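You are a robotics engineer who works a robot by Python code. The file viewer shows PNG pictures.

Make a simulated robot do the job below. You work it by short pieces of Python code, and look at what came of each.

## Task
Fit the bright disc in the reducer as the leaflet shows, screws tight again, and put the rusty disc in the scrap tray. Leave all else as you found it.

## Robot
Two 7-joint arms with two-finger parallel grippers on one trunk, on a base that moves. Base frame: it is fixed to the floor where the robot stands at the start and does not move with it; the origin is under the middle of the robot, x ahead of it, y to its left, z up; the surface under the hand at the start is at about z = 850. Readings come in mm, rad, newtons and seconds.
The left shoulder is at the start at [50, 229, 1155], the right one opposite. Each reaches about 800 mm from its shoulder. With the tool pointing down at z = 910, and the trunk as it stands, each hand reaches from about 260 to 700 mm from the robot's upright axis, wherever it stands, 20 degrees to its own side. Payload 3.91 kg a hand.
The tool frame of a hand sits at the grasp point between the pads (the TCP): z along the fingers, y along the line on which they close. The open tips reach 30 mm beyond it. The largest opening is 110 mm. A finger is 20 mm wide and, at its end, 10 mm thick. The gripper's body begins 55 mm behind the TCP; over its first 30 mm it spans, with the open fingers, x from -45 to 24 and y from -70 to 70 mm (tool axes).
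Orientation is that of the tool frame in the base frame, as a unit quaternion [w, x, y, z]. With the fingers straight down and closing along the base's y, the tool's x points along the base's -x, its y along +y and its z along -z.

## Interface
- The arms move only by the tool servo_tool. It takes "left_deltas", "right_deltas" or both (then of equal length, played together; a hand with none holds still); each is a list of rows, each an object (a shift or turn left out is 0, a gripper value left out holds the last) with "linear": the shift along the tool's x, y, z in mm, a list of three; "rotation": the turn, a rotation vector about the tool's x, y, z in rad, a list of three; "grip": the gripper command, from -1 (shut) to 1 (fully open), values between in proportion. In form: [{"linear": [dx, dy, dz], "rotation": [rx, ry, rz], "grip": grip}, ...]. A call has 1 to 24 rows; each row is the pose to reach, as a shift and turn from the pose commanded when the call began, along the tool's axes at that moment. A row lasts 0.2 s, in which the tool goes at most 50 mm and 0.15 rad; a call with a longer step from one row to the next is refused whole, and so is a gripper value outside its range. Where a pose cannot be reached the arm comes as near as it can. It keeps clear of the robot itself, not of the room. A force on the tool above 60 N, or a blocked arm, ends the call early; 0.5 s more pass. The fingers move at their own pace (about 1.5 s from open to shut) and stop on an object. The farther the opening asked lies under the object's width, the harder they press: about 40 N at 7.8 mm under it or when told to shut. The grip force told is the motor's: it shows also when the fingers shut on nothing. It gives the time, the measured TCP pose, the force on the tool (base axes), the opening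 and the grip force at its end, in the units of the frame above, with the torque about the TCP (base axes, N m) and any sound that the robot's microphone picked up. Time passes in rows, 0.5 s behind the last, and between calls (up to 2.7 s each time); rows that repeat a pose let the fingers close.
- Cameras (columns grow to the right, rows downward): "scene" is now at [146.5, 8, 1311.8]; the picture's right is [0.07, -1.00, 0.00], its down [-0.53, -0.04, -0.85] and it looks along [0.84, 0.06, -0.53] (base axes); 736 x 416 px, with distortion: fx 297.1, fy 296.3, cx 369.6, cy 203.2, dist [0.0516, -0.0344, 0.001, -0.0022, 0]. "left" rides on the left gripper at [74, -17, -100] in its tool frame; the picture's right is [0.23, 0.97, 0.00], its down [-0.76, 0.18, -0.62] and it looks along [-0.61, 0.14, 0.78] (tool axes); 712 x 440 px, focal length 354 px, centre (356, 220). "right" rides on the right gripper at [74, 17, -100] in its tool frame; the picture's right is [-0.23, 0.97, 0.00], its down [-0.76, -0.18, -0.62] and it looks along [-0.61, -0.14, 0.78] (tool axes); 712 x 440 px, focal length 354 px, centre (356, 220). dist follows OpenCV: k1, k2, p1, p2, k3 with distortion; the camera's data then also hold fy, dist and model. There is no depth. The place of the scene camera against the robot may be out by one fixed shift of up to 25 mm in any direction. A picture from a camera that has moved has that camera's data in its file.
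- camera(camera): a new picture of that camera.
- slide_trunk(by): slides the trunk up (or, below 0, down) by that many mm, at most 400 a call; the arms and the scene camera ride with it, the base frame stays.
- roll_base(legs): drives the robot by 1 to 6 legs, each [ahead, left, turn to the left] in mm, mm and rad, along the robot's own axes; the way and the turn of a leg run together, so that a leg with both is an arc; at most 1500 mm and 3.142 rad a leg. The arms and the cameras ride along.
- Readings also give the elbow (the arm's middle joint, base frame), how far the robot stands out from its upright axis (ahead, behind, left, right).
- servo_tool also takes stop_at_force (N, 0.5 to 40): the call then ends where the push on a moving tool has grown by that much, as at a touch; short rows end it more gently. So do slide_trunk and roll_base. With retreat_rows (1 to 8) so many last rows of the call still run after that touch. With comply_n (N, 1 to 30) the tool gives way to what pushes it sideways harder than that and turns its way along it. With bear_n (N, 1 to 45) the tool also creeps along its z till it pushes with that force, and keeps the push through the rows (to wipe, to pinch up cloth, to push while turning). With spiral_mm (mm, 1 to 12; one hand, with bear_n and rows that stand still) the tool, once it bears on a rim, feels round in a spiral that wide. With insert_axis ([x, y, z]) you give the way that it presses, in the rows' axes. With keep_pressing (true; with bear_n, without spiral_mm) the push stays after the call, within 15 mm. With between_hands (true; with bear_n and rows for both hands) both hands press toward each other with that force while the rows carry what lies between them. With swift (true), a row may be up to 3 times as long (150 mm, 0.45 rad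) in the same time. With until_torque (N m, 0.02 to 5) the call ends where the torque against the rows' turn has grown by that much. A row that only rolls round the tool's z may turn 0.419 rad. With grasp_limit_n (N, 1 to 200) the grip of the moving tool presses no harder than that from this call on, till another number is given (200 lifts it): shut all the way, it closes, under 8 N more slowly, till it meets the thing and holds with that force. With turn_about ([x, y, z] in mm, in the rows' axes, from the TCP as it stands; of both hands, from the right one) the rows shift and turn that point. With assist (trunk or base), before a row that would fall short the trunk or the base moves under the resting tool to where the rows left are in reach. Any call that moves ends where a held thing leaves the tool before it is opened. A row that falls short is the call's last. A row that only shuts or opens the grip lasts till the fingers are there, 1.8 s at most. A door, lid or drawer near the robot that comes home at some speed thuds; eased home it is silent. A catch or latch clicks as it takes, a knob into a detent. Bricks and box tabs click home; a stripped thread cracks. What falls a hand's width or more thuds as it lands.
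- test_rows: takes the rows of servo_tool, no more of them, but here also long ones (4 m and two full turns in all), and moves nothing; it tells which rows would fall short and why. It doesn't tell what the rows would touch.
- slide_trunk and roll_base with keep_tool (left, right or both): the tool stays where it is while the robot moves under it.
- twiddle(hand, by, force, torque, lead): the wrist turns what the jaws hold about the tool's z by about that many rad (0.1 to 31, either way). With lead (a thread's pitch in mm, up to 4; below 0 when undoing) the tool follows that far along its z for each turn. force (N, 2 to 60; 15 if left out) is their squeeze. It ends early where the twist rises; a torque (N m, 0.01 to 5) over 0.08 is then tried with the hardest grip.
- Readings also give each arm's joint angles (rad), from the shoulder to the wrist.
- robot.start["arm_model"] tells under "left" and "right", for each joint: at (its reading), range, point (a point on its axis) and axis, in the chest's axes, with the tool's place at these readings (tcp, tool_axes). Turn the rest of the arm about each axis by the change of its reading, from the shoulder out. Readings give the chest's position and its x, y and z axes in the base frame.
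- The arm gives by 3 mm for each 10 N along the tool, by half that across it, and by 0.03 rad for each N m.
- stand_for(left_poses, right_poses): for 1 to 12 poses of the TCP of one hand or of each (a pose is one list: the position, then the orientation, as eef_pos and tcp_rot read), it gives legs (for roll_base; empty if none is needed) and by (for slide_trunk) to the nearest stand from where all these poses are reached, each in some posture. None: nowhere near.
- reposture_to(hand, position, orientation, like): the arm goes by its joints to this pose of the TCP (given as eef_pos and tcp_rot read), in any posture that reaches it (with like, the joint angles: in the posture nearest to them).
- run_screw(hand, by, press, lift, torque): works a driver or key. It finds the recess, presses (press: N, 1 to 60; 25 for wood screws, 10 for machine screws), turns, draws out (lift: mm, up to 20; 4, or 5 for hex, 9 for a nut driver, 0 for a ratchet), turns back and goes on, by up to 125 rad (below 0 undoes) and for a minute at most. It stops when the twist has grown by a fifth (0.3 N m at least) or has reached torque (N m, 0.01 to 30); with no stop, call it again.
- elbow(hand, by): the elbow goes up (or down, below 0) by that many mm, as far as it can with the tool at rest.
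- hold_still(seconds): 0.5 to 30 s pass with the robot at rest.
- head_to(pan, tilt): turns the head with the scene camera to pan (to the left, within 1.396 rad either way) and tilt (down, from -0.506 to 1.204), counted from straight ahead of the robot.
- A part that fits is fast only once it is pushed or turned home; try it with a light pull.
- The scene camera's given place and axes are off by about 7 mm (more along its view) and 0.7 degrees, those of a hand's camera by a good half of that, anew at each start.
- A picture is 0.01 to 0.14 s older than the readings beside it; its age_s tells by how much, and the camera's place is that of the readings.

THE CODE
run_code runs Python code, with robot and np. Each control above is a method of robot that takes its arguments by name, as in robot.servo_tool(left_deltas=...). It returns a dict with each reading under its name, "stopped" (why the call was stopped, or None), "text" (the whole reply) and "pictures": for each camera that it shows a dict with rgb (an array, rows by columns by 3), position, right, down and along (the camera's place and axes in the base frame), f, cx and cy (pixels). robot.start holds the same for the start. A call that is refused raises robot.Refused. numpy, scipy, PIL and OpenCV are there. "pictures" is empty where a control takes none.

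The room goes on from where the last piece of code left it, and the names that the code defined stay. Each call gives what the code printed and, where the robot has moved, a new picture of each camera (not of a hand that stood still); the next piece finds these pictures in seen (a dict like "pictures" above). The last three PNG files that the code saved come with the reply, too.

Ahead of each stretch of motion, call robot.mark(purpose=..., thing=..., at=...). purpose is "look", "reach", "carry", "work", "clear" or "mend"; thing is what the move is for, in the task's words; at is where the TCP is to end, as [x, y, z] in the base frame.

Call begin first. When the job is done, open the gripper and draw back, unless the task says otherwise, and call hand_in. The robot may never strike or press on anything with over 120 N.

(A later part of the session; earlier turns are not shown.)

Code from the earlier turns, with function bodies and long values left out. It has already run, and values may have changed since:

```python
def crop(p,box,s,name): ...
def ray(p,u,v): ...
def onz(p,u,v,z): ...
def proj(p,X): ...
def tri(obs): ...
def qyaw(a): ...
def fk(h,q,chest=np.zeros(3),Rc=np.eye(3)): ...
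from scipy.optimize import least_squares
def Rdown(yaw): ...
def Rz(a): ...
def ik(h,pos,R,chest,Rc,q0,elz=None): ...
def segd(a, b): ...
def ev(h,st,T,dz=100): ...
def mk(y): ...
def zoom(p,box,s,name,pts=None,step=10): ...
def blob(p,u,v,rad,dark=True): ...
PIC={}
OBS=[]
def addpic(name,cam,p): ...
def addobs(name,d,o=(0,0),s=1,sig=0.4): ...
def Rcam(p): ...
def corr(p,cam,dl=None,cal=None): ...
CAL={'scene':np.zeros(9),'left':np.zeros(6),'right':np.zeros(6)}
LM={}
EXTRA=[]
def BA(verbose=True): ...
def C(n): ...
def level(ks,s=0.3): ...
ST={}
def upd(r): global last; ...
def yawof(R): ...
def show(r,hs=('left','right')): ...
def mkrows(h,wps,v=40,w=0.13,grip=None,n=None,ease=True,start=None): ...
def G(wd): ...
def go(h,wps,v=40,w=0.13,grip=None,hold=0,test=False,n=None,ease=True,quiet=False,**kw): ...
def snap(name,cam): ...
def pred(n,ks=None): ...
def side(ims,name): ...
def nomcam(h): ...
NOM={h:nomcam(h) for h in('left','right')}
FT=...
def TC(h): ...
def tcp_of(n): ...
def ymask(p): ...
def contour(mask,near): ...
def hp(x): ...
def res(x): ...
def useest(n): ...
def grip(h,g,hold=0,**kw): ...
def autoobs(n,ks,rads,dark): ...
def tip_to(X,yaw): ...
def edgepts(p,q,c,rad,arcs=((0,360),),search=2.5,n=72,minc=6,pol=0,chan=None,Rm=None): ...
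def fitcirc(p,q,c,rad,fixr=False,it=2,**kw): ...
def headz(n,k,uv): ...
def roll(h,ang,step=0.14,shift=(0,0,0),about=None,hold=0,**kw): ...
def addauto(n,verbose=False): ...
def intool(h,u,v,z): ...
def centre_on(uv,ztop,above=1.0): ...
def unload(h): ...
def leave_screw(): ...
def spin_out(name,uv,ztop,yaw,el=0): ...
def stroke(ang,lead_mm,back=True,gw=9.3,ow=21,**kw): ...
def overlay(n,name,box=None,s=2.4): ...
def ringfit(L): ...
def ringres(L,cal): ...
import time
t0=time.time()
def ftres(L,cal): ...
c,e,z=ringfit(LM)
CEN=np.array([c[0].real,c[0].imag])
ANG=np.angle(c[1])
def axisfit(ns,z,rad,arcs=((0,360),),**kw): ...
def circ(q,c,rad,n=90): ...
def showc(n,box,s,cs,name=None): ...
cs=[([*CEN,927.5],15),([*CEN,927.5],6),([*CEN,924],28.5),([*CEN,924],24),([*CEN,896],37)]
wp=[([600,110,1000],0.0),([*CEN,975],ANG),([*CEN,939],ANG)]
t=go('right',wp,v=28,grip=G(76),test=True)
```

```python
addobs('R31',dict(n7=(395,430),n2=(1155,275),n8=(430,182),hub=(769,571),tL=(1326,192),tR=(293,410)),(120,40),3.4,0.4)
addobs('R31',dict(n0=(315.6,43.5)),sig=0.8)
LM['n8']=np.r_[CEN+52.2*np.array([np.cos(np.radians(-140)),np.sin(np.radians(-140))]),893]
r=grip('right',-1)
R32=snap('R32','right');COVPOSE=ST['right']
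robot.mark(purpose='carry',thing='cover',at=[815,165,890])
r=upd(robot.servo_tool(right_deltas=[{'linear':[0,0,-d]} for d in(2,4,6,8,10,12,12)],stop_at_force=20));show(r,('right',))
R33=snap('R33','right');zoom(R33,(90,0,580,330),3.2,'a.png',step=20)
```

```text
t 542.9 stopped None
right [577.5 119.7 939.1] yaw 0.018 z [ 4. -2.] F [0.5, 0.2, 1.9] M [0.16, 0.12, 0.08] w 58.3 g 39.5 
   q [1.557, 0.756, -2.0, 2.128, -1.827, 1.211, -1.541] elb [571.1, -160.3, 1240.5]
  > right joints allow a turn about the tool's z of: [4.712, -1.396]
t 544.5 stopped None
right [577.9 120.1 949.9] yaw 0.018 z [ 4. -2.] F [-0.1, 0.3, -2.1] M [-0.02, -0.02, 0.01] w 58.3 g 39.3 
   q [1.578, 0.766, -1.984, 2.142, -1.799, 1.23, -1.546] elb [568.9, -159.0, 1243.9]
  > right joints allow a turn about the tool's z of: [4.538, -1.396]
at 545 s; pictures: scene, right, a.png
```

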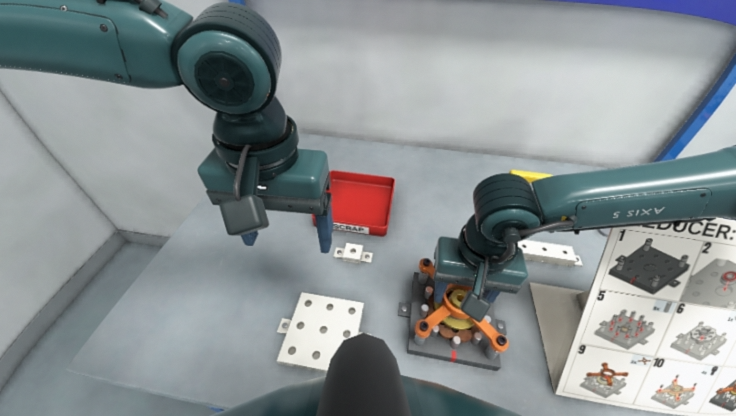

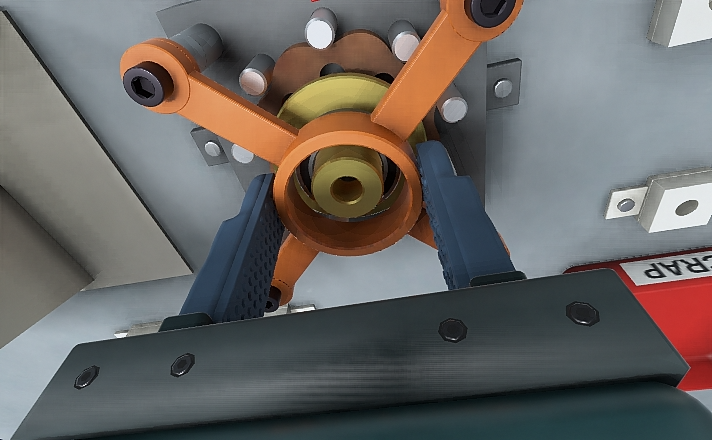

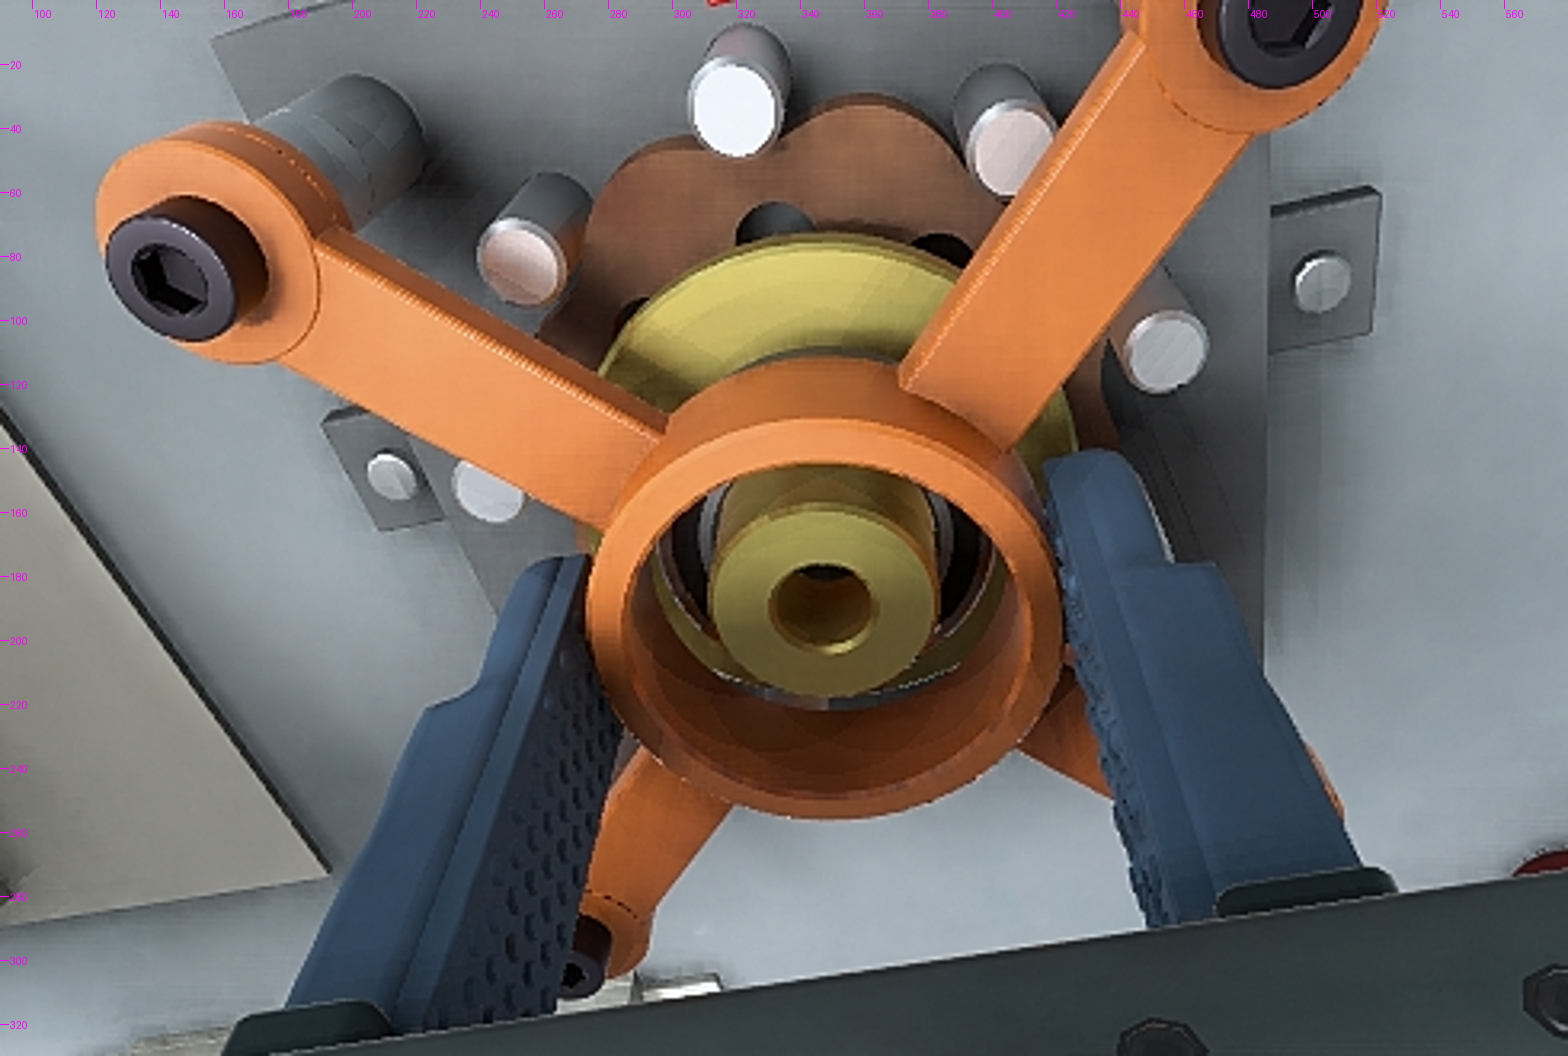

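```python
q=C('R3');TRAY=[onz(q,u,v,878) for u,v in((419,115),(546,121),(414,217))];print(TRAY)
p=ST['right'][0]
wp=[(p+[0,0,36],None),([640,130,995],ANG),([800,160,960],ANG),([815,165,930],ANG),([815,165,902],ANG)]
t=go('right',wp,v=22,test=True)
if 'every row' in t:
    r=go('right',wp,v=22)
    r=go('right',[([815,165,880],ANG)],v=3,ease=False,stop_at_force=4)
    R34=snap('R34','right');S34=snap('S34','scene')
```

```text
[array([728.5 , 255.03, 878.  ]), array([740.98, 431.87, 878.  ]), array([906.1 , 262.55, 878.  ])]
17 every row is in reach
t 548.2 stopped None
right [815.3 164.7 902.7] yaw 0.010 z [-2. -2.] F [-0.3, 0.0, -1.9] M [-0.01, -0.02, 0.01] w 58.3 g 39.8 
   q [1.414, 0.297, -1.866, 0.89, -1.473, 1.215, -2.354] elb [603.2, -20.9, 1195.1]
  > right joints allow a turn about the tool's z of: [5.411, -0.524]
t 550.3 stopped stopped in row 8 (right hand): the force on the tool changed by as much as was asked; the commanded pose now lies on the row's line, as far along as the tool got
right [814.5 164.9 886.7] yaw 0.008 z [-2. -0.] F [-0.1, -1.0, 0.7] M [0.01, 0.07, 0.01] w 58.3 g 39.2 
   q [1.382, 0.279, -1.866, 0.848, -1.477, 1.194, -2.374] elb [605.0, -17.3, 1187.7]
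  > right joints allow a turn about the tool's z of: [5.411, -0.524]
  > stopped in row 8 (right hand): the force on the tool changed by as much as was asked; the commanded pose now lies on the row's line, as far along as the tool got
at 550 s; pictures: scene, right
```

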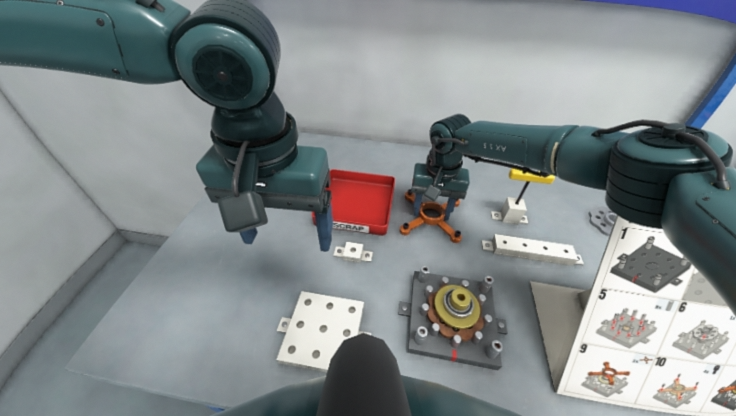

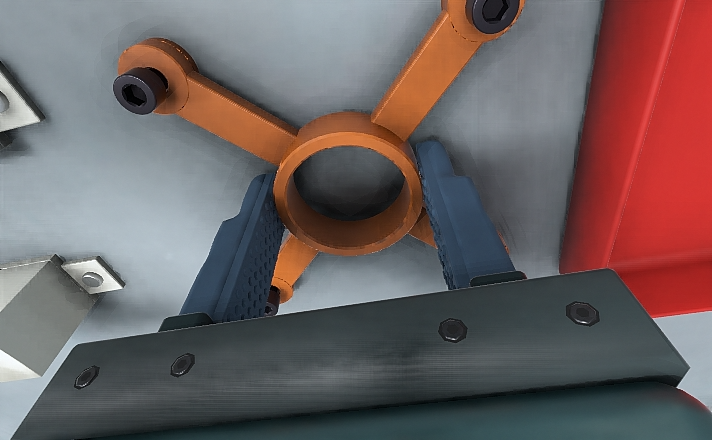

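```python
COVPARK=ST['right']
robot.mark(purpose='clear',thing='cover',at=[815,165,930])
r=grip('right',G(74));p=ST['right'][0]
r=go('right',[(p+[0,0,40],None)],v=20,quiet=True)
r=upd(robot.elbow(hand='right',by=70));show(r,('right',))
robot.mark(purpose='reach',thing='output flange',at=[*CEN,944])
r=go('right',[([760,155,975],ANG),([610,124,995],ANG),([*CEN,985],ANG)],v=35,grip=G(48))
R35=snap('R35','right');S35=snap('S35','scene');overlay('R35','a.png',(160,0,520,260),4.2)
```

```text
t 551.1 stopped None
right [814.5 164.8 886.6] yaw 0.008 z [-2. -0.] F [0.1, -0.3, 0.3] M [-0.01, 0.02, 0.02] w 74.2 g 0.1 
   q [1.382, 0.279, -1.866, 0.85, -1.478, 1.194, -2.372] elb [605.0, -17.3, 1187.7]
  > right joints allow a turn about the tool's z of: [5.411, -0.524]
t 553.7 stopped None
right [815.6 163.7 926.8] yaw 0.008 z [-2. -0.] F [-0.4, 0.0, -0.4] M [-0.01, 0.02, 0.01] w 74.2 g 0.1 
   q [1.714, 0.141, -2.545, 0.944, -0.771, 0.965, -2.487] elb [608.9, 18.7, 1275.2]
t 556.1 stopped None
right [577.8 119.  986.6] yaw 0.018 z [2. 2.] F [-0.1, 0.1, -0.3] M [-0.01, -0.01, -0.03] w 48.4 g 0.1 
   q [1.894, 0.702, -2.204, 2.19, -1.609, 1.089, -1.541] elb [568.0, -145.2, 1314.2]
  > right joints allow a turn about the tool's z of: [4.538, -1.396]
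at 556 s; pictures: scene, right, a.png
```

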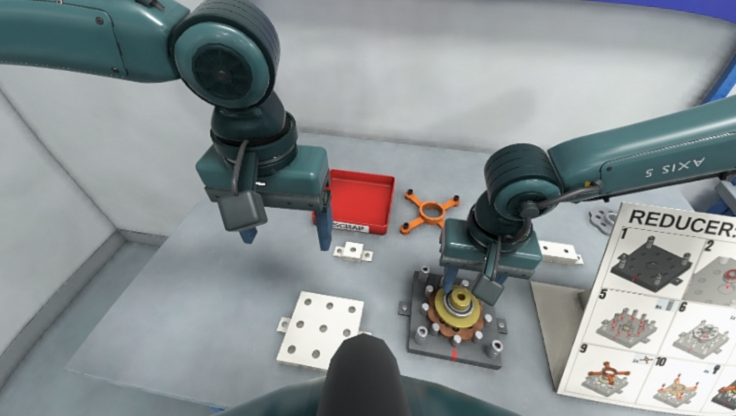

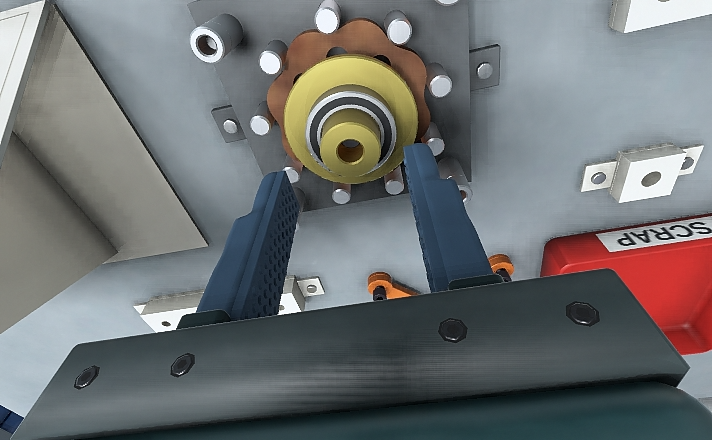

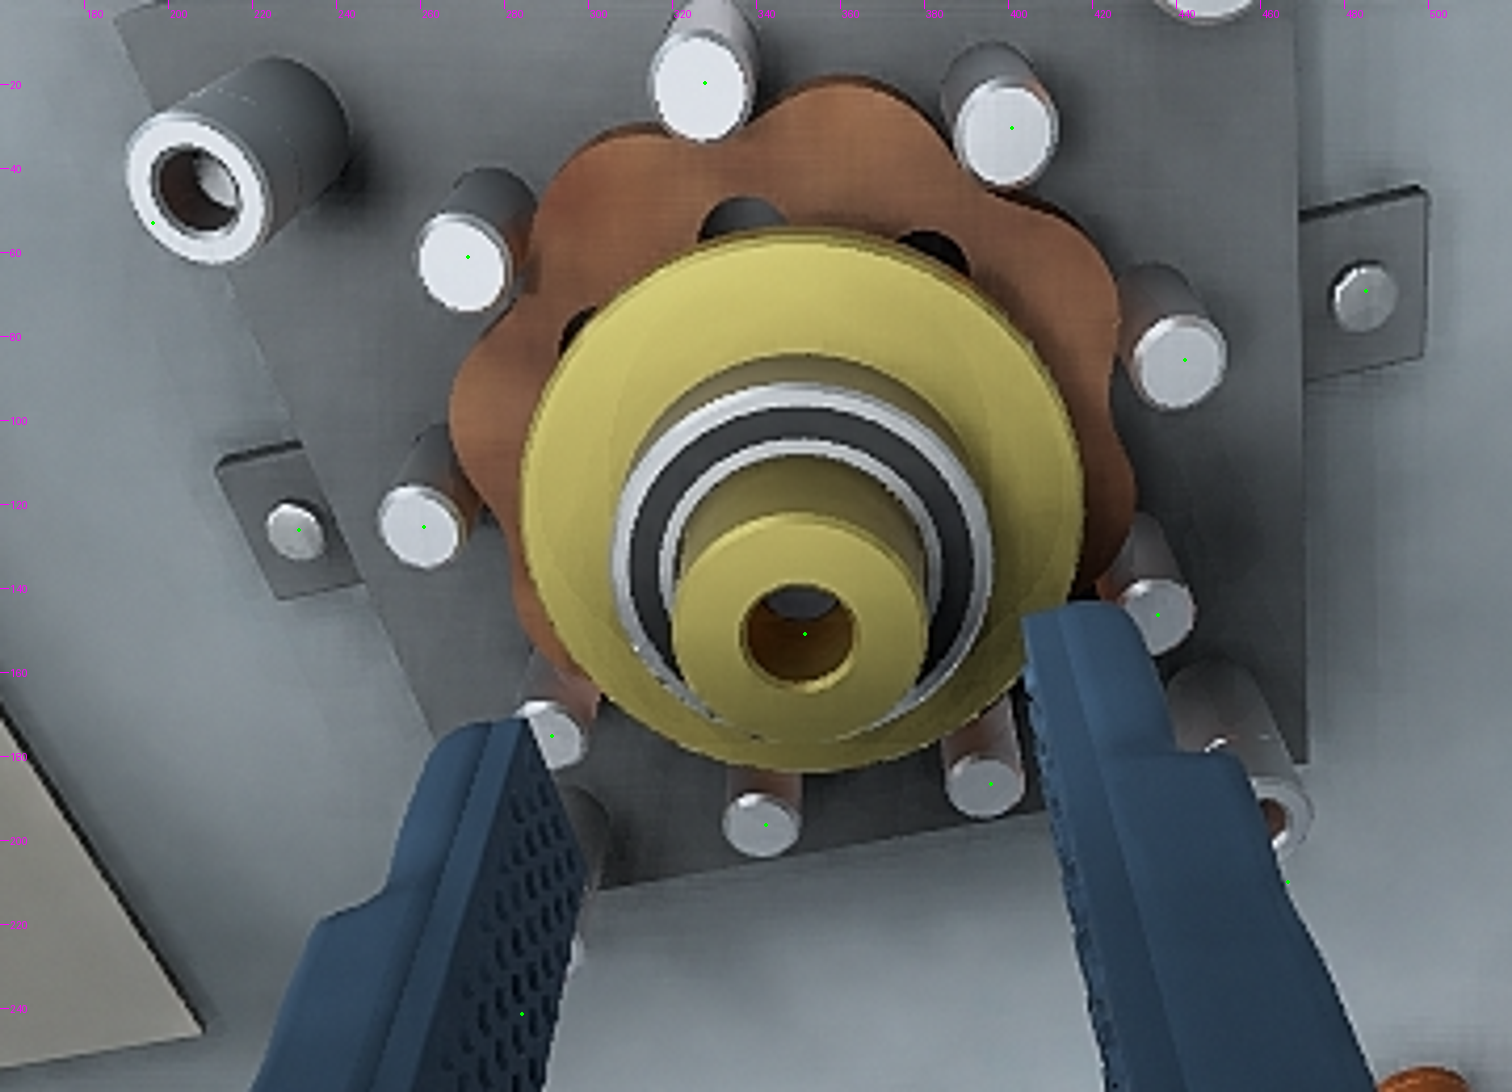

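```python
addobs('R35',dict(n0=(702,90),n1=(1006,135),n2=(1178,364),n3=(1157,618),n4=(984,787),n5=(761,826),n7=(420,528),n8=(462,266),hub=(800,637),tL=(1363,299),tR=(294,533)),(160,0),4.2,0.35)
addauto('R35',True);addauto('S35');BA(False)
c,e,z=ringfit(LM);CEN=np.array([c[0].real,c[0].imag]);ANG=np.angle(c[1]);print(CEN,ANG,abs(c[1]),z.mean(),LM['hub'])
q=C('R35');print(tcp_of('R35')[0])
def conz(n,z0,rad,cen=None,**kw):
    """height and radius of a circle about the reducer's axis"""
    q=C(n);cen=CEN if cen is None else cen;z=z0
    for it in range(3):
        E=edgepts(PIC[n][1],q,np.r_[cen,z],rad,**kw)
        s=least_squares(lambda x:np.hypot(*(np.array([onz(q,u,v,x[0]) for u,v in E])[:,:2]-cen).T)-x[1],[z,rad],loss='cauchy',f_scale=.2);z,rad=s.x
        kw['search']=1.5
    return round(z,2),round(rad,2),np.median(abs(s.fun)).round(2),len(E)
print('bearing dark ring outer',conz('R35',911,21.5,arcs=((60,300),),search=3,pol=1))
print('bearing dark ring inner',conz('R35',911,17.7,arcs=((80,280),),search=3,pol=-1))
print('flange rim',conz('R35',899,37,search=3))
print('post top',headz('R35','FR',(160+197/4.2,189/4.2)))
showc('R35',(260,30,450,200),7,[([*CEN,911],23.5),([*CEN,911],17.7),([*CEN,899],37)],'a.png')
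```

```text
R35 ['sm']
[577.91 119.27] 0.011802731501668044 52.17308506604821 893.0008443056576 [577.74 119.29 928.64]
[576.23 119.08 985.41]
bearing dark ring outer (np.float64(912.66), np.float64(21.57), np.float64(0.05), 49)
bearing dark ring inner (np.float64(912.76), np.float64(17.71), np.float64(0.04), 41)
flange rim (np.float64(899.74), np.float64(37.0), np.float64(0.13), 63)
post top (array([522.38,  61.97, 903.47]), np.float64(0.8289201686808436))
at 556 s; pictures: a.png
```

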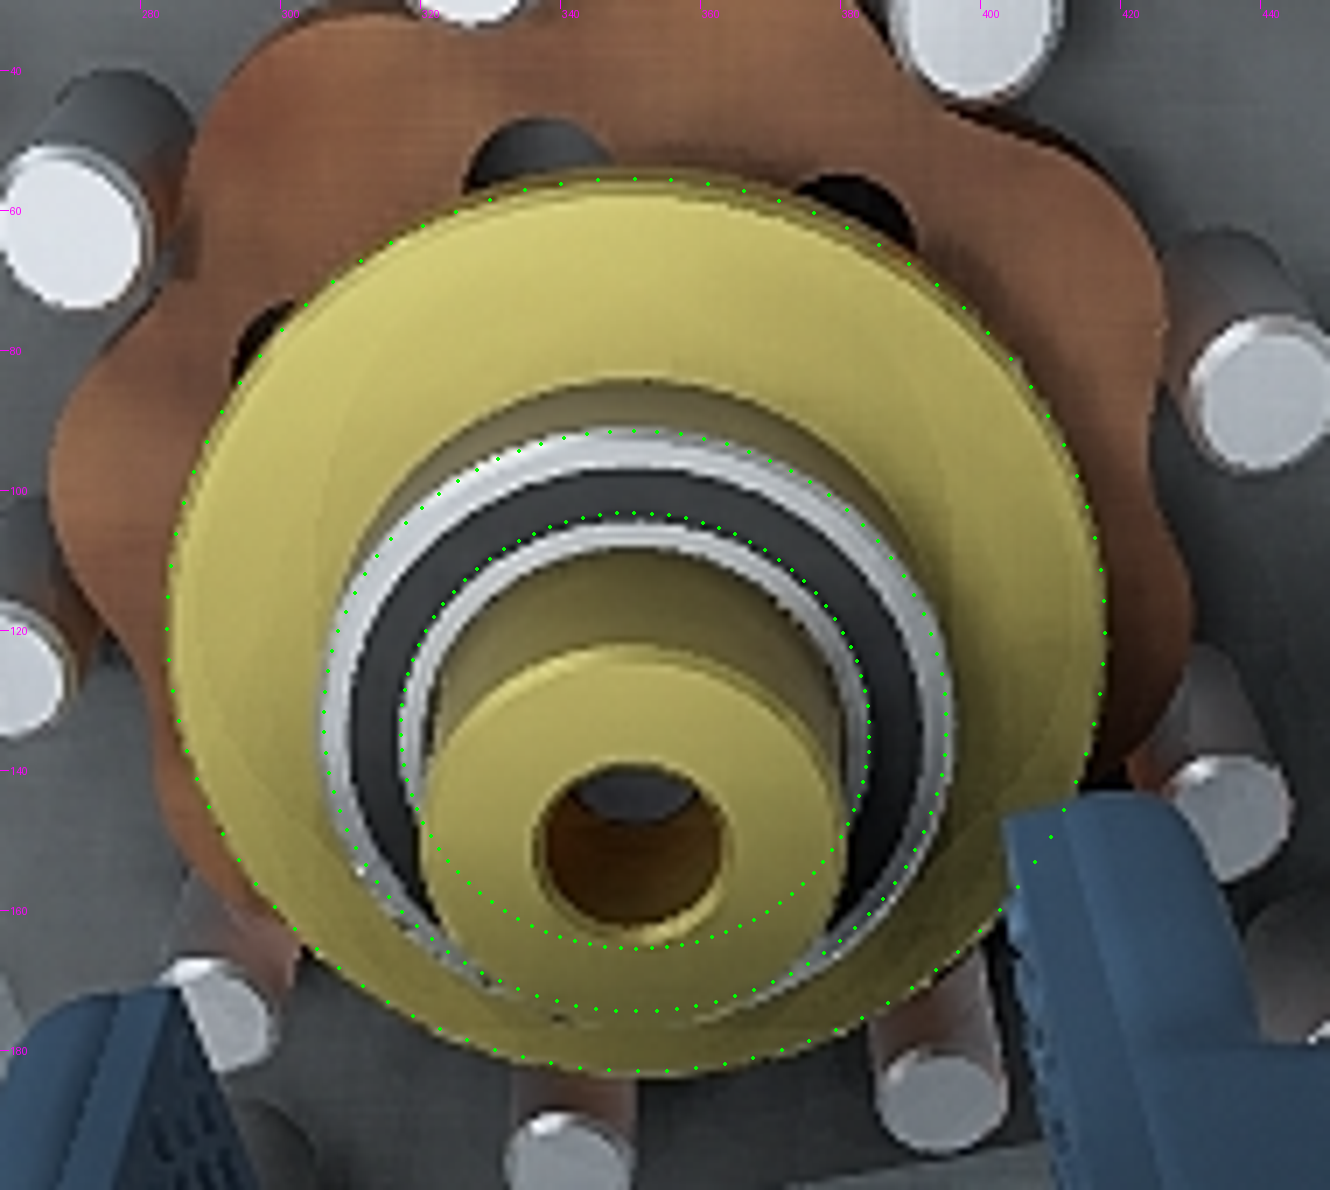

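```python
useest('R35')
r=go('right',[([*CEN,946],ANG)],v=16,grip=G(44))
r=grip('right',-1)
R36=snap('R36','right');FLPOSE=ST['right']
robot.mark(purpose='carry',thing='output flange',at=[703,165,920])
r=upd(robot.servo_tool(right_deltas=[{'linear':[0,0,-d]} for d in(2,5,9,13,17,21,25,25)],stop_at_force=15));show(r,('right',))
R37=snap('R37','right');side([zoom(P_,(220,0,480,260),3.2,None,step=20) for P_ in(R36,R37)],'a.png')
```

```text
t 557.4 stopped None
right [576.9 119.4 946.2] yaw 0.018 z [2. 2.] F [-0.4, 0.5, 0.4] M [-0.01, -0.01, -0.02] w 44.1 g 0.1 
   q [1.77, 0.693, -2.203, 2.145, -1.724, 1.066, -1.517] elb [577.9, -143.2, 1283.0]
  > right joints allow a turn about the tool's z of: [4.538, -1.396]
t 558.1 stopped None
right [576.9 119.8 946.2] yaw 0.010 z [2. 0.] F [-0.5, 1.1, 0.7] M [-0.04, 0.01, -0.04] w 29.5 g 39.8 
   q [1.768, 0.693, -2.203, 2.145, -1.724, 1.066, -1.508] elb [577.9, -143.2, 1283.0]
  > right joints allow a turn about the tool's z of: [4.538, -1.396]
t 560.1 stopped None
right [578.5 118.1 970.5] yaw 0.010 z [2. 0.] F [0.6, 0.5, -3.6] M [0.0, 0.0, -0.02] w 29.6 g 40.1 
   q [1.822, 0.717, -2.169, 2.173, -1.66, 1.11, -1.531] elb [570.9, -150.0, 1299.7]
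  > right joints allow a turn about the tool's z of: [4.538, -1.396]
at 560 s; pictures: scene, right, a.png
```

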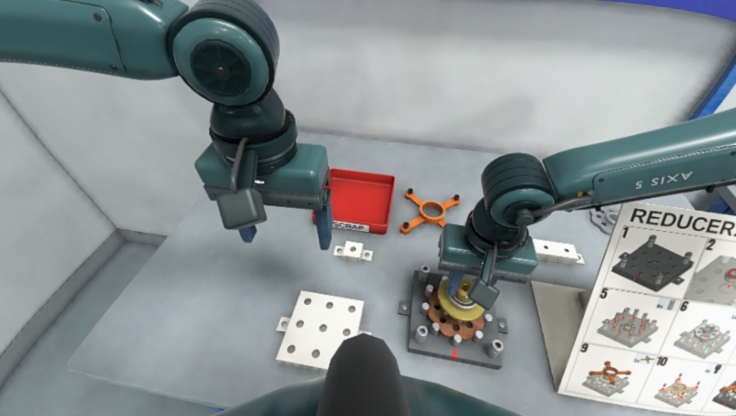

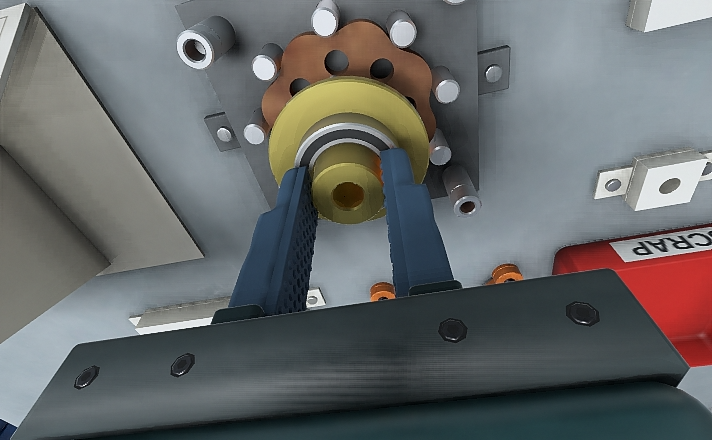

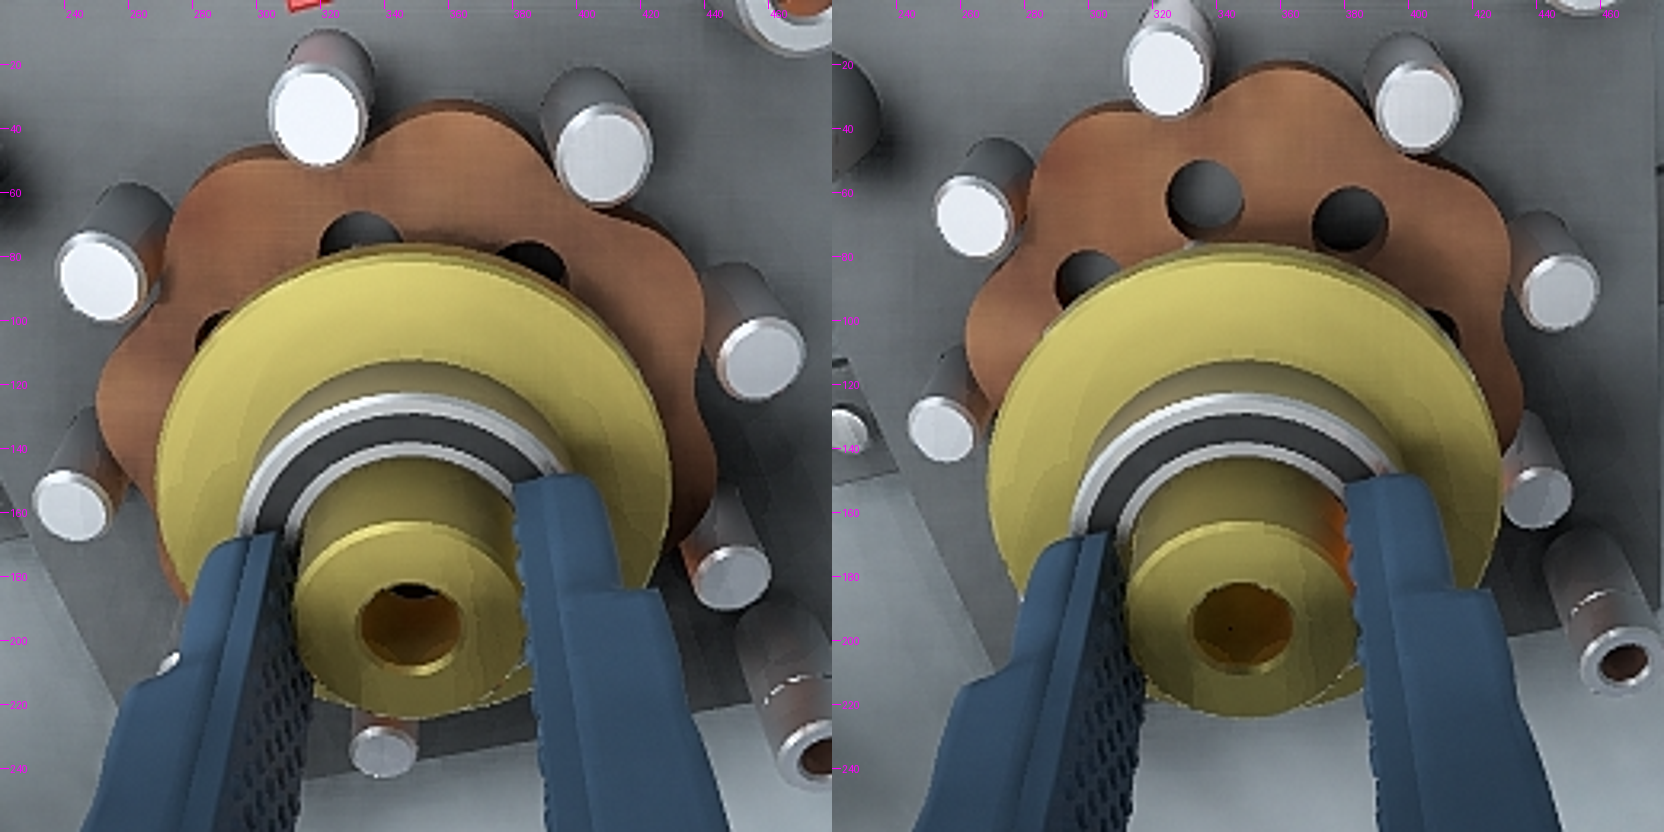

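```python
p=ST['right'][0];FLYAW=yawof(FLPOSE[1])
r=go('right',[(p+[0,0,32],None),([620,135,1010],FLYAW),([695,162,990],FLYAW),([706,165,965],FLYAW),([706,165,938],FLYAW)],v=22)
L38=snap('L38','left');S38=snap('S38','scene')
r=go('right',[([706,165,910],FLYAW)],v=3,ease=False,stop_at_force=4)
R39=snap('R39','right');S39=snap('S39','scene');zoom(S38,(390,200,520,380),7,'a.png');zoom(L38,(0,0,200,200),6,'b.png')
```

```text
t 563.0 stopped None
right [706.2 166.5 938.2] yaw 0.010 z [0. 0.] F [-0.5, 0.7, -4.8] M [0.0, 0.03, 0.01] w 29.6 g 40.2 
   q [1.651, 0.482, -2.086, 1.564, -1.487, 1.096, -1.908] elb [599.5, -80.7, 1263.8]
  > right joints allow a turn about the tool's z of: [5.061, -1.047]
t 565.4 stopped stopped in row 9 (right hand): the force on the tool changed by as much as was asked; the commanded pose now lies on the row's line, as far along as the tool got
right [705.6 165.1 917.7] yaw 0.010 z [4. 0.] F [-1.0, -0.2, -2.2] M [0.0, -0.02, 0.01] w 29.6 g 40.2 
   q [1.609, 0.473, -2.098, 1.541, -1.518, 1.063, -1.906] elb [601.0, -76.0, 1255.3]
  > right joints allow a turn about the tool's z of: [5.061, -1.047]
  > stopped in row 9 (right hand): the force on the tool changed by as much as was asked; the commanded pose now lies on the row's line, as far along as the tool got
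at 565 s; pictures: scene, right, a.png, b.png
```

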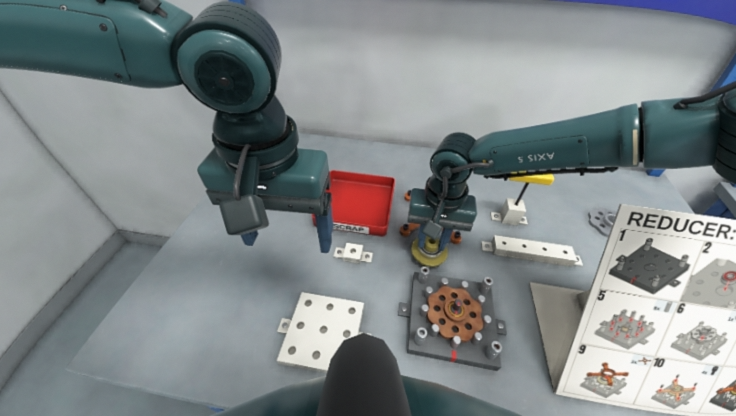

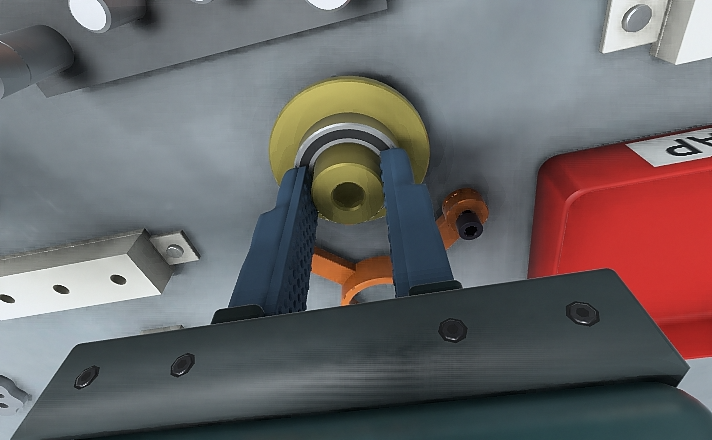

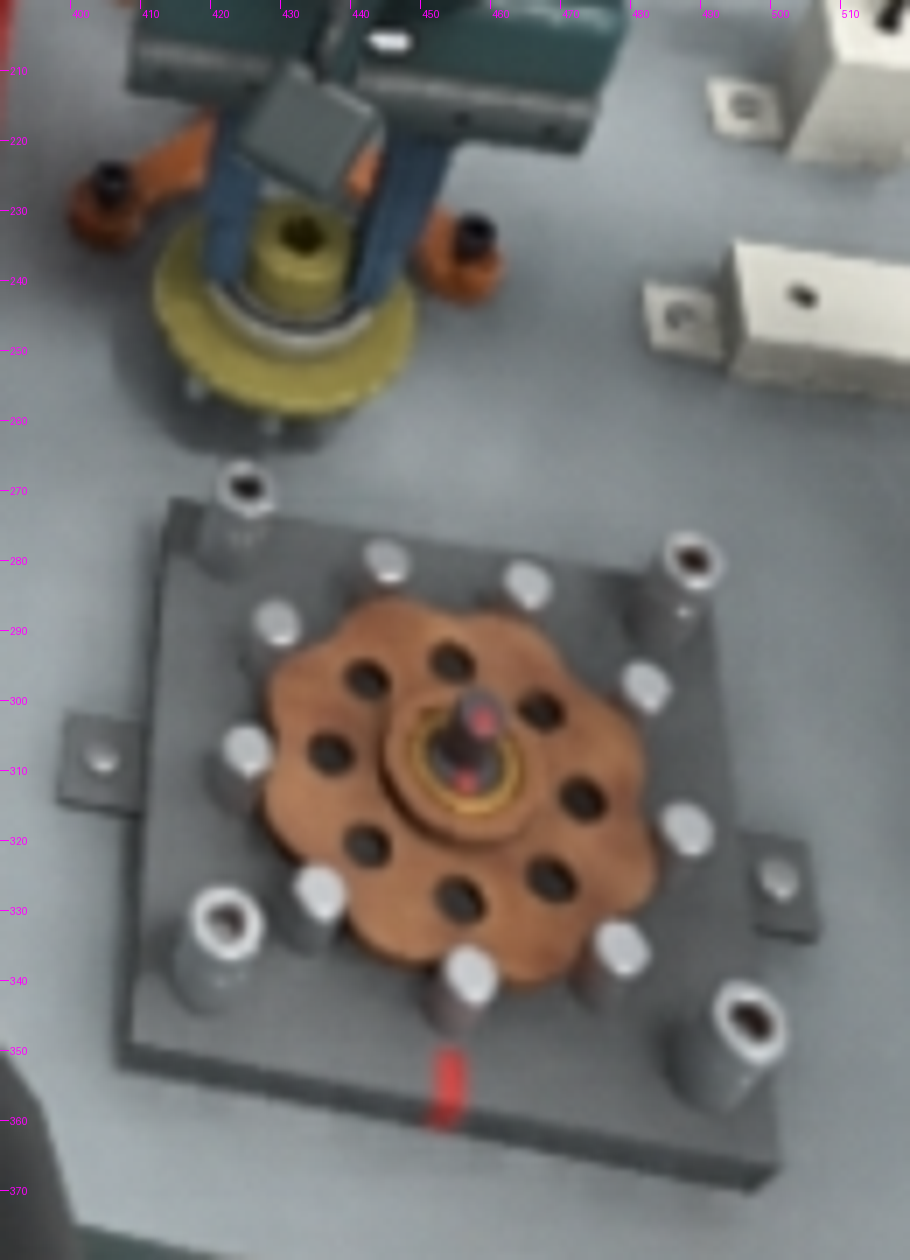

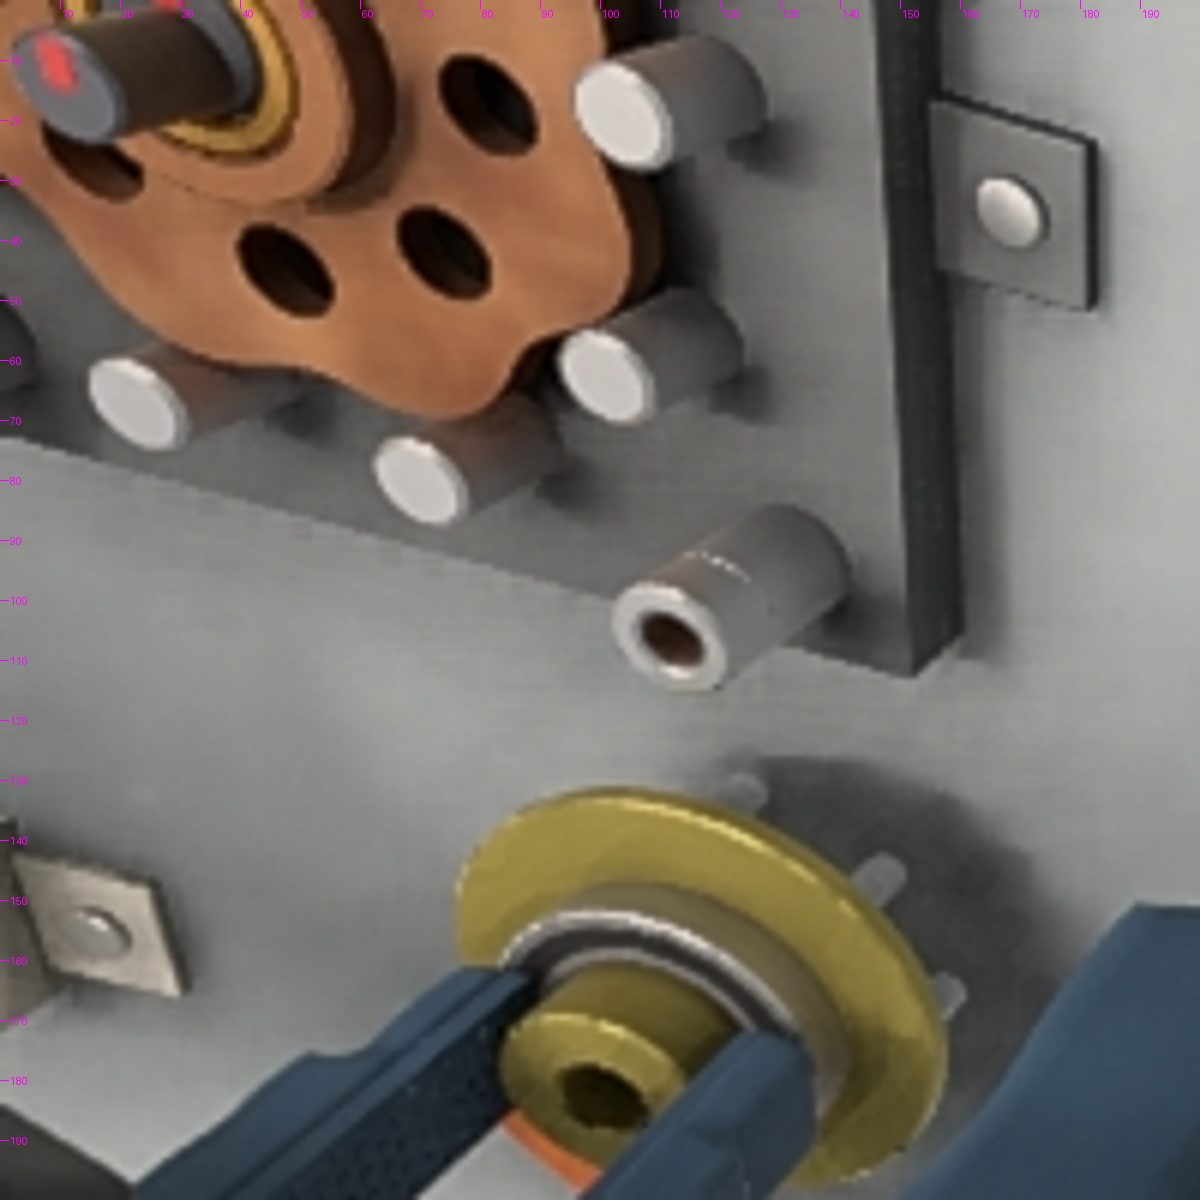

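```python
FLPARK=ST['right']
robot.mark(purpose='clear',thing='output flange',at=[706,165,960])
r=grip('right',G(50));p=ST['right'][0]
robot.mark(purpose='reach',thing='rusty disc',at=[576,119,965])
r=go('right',[(p+[0,0,35],None),([680,155,972],ANG),([600,126,978],ANG),([576,119.3,965],ANG)],v=30,grip=G(54))
R40=snap('R40','right');L40=snap('L40','left');overlay('R40','a.png',(190,0,500,250),5)
```

```text
t 565.9 stopped None
right [704.7 165.2 918. ] yaw 0.008 z [-6. -2.] F [0.0, -0.2, 0.2] M [-0.01, -0.01, 0.01] w 50.5 g 0.0 
   q [1.607, 0.471, -2.094, 1.536, -1.51, 1.068, -1.913] elb [602.1, -77.4, 1252.8]
  > right joints allow a turn about the tool's z of: [5.061, -1.047]
t 567.9 stopped None
right [577.3 117.6 964.6] yaw 0.018 z [6.  2.1] F [0.2, 0.2, -0.8] M [0.0, 0.03, 0.03] w 53.4 g 0.0 
   q [1.784, 0.717, -2.166, 2.168, -1.702, 1.107, -1.525] elb [572.5, -149.4, 1291.4]
  > right joints allow a turn about the tool's z of: [4.538, -1.396]
at 568 s; pictures: scene, right, a.png
```

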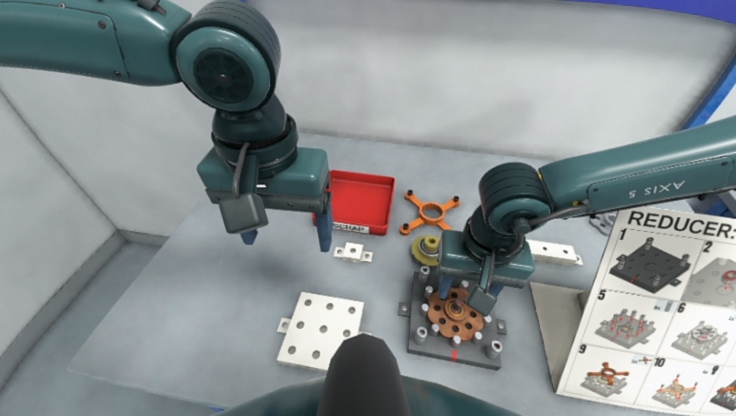

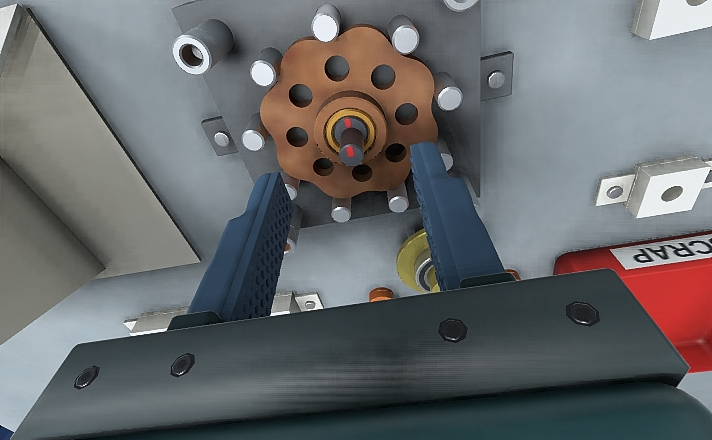

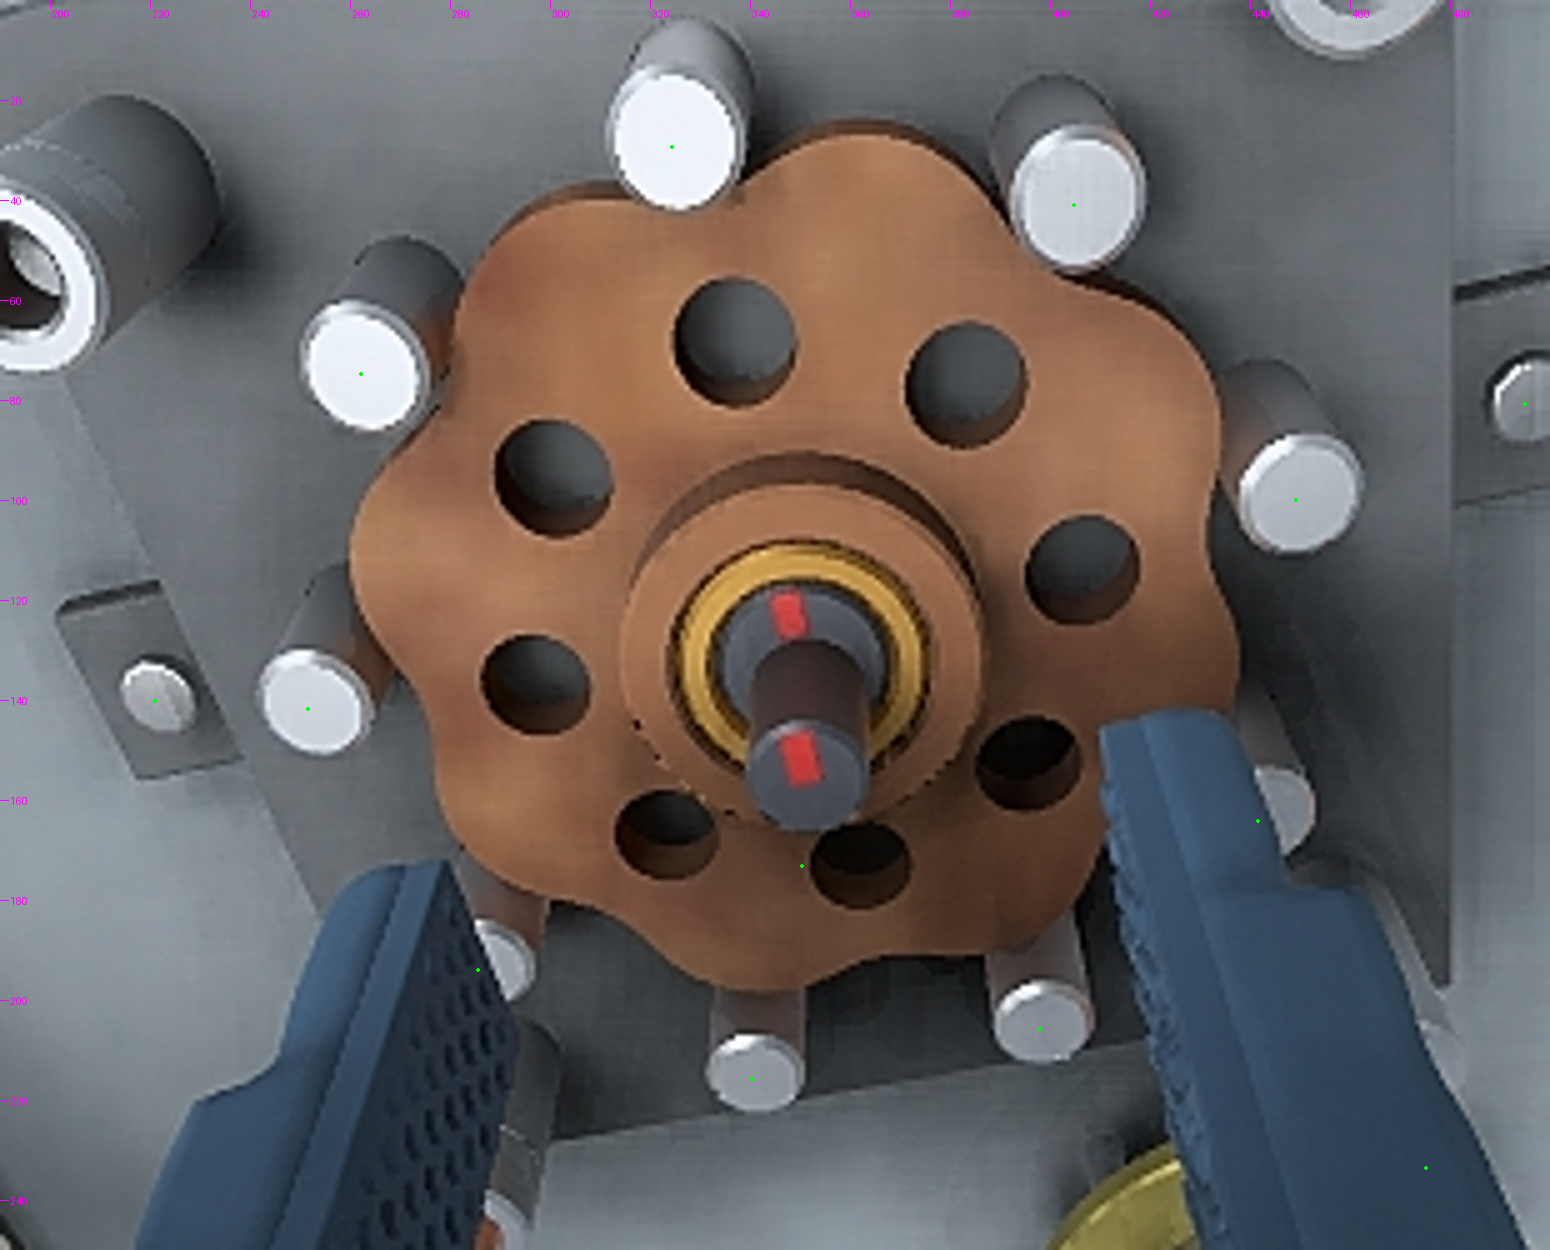

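```python
addobs('R40',dict(n0=(677,144),n1=(1077,203),n2=(1299,495),n4=(1043,1024),n5=(756,1075),n7=(314,705),n8=(362,370),tR=(156,697)),(190,0),5,0.3)
addauto('R40',True);addauto('L40',True);addauto('L38')
for n in('L38','L40'): addobs(n,dict(n2=(622,114),n3=(605,376),n4=(420,480),n5=(137,403),tL=(1009,212)),(0,0),6,0.4)
addobs('R40',dict(h0=(735,342),h1=(966,385),h2=(1082,570),h3=(1028,763),h5=(666,834),h6=(536,684),h7=(553,478),ax=(808,780)),(190,0),5,0.3)
addobs('L38',dict(h2=(489,105),h3=(445,253),h4=(286,271),ax=(67,82)),(0,0),6,0.4)
addobs('S38',dict(h0=(461,900),h1=(368,847),h2=(331,754),h3=(368,679),h4=(452,662),h5=(542,711),h6=(583,800),h7=(552,880),ax=(481,711),n0=(471,973),n1=(321,891),n2=(246,748),n3=(277,622),n4=(386,561),n5=(528,584),n6=(647,686),n7=(688,828),n8=(623,947),tL=(101,758),tR=(780,880)),(390,200),7,0.4)
addauto('S38')
EXTRA.append(level(['h%d'%i for i in range(8)],0.15))
BA(False)
c,e,z=ringfit(LM);CEN=np.array([c[0].real,c[0].imag]);ANG=np.angle(c[1]);print(CEN,ANG,abs(c[1]),z.mean())
H=np.array([LM['h%d'%i] for i in range(8)]);print(H,LM['ax'])
def holefit(H,idx=range(8)):
    a=np.radians([180-45*i for i in idx]);Z=H[:,0]+1j*H[:,1];A=np.stack([np.ones(len(a)),np.exp(1j*a)],1);c=np.linalg.lstsq(A,Z,rcond=None)[0]
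    return np.array([c[0].real,c[0].imag]),abs(c[1]),np.angle(c[1]),np.abs(Z-A@c).round(2)
DC,HR,DA,e=holefit(H);DZ=H[:,2].mean();print(DC,HR,DA,e,DZ,'ecc',DC-CEN)
print('hub outer',conz('R40',DZ+7,19,DC,arcs=((100,260),),search=2.5))
print('bush outer',conz('R40',DZ+7,13,DC,arcs=((60,300),),search=2,pol=-1))
print('bush inner',conz('R40',DZ+7,10,DC,arcs=((60,300),),search=2,pol=1))
print('hole',fitcirc(R40,C('R40'),LM['h0'],6.3)[:3]);print('shaft',fitcirc(R40,C('R40'),LM['ax'],5.5)[:3])
print(tcp_of('R40'))
```

```text
R40 ['sm']
L40 ['sm', 'p11', 'p12', 'p13', 'p21']
[577.95 119.27] 0.011795162433762827 52.13900546502825 893.0006589302975
[[545.29 118.98 884.43]
 [553.88 140.31 884.44]
 [575.13 149.34 884.43]
 [596.47 140.73 884.42]
 [605.94 119.45 884.44]
 [596.8   98.19 884.43]
 [575.64  89.17 884.43]
 [554.34  97.75 884.43]] [577.9  119.35 913.42]
[575.44 119.24] 30.144397060683964 0.008888248939292074 [0.01 0.07 0.06 0.09 0.37 0.16 0.1  0.03] 884.431031192917 ecc [-2.52 -0.03]
hub outer (np.float64(893.75), np.float64(18.98), np.float64(0.06), 33)
bush outer (np.float64(893.03), np.float64(12.69), np.float64(0.14), 40)
bush inner (np.float64(894.64), np.float64(10.03), np.float64(0.04), 46)
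hole (array([545.47, 118.98, 884.43]), np.float64(6.05), np.float64(0.04))
shaft (array([577.6 , 119.36, 913.42]), np.float64(5.92), np.float64(0.09))
(array([576.62, 118.34, 964.93]), array([[-1.  , -0.02,  0.  ],
       [-0.02,  1.  ,  0.  ],
       [-0.  ,  0.  , -1.  ]]))
at 568 s; pictures: none, as the robot has not moved
```

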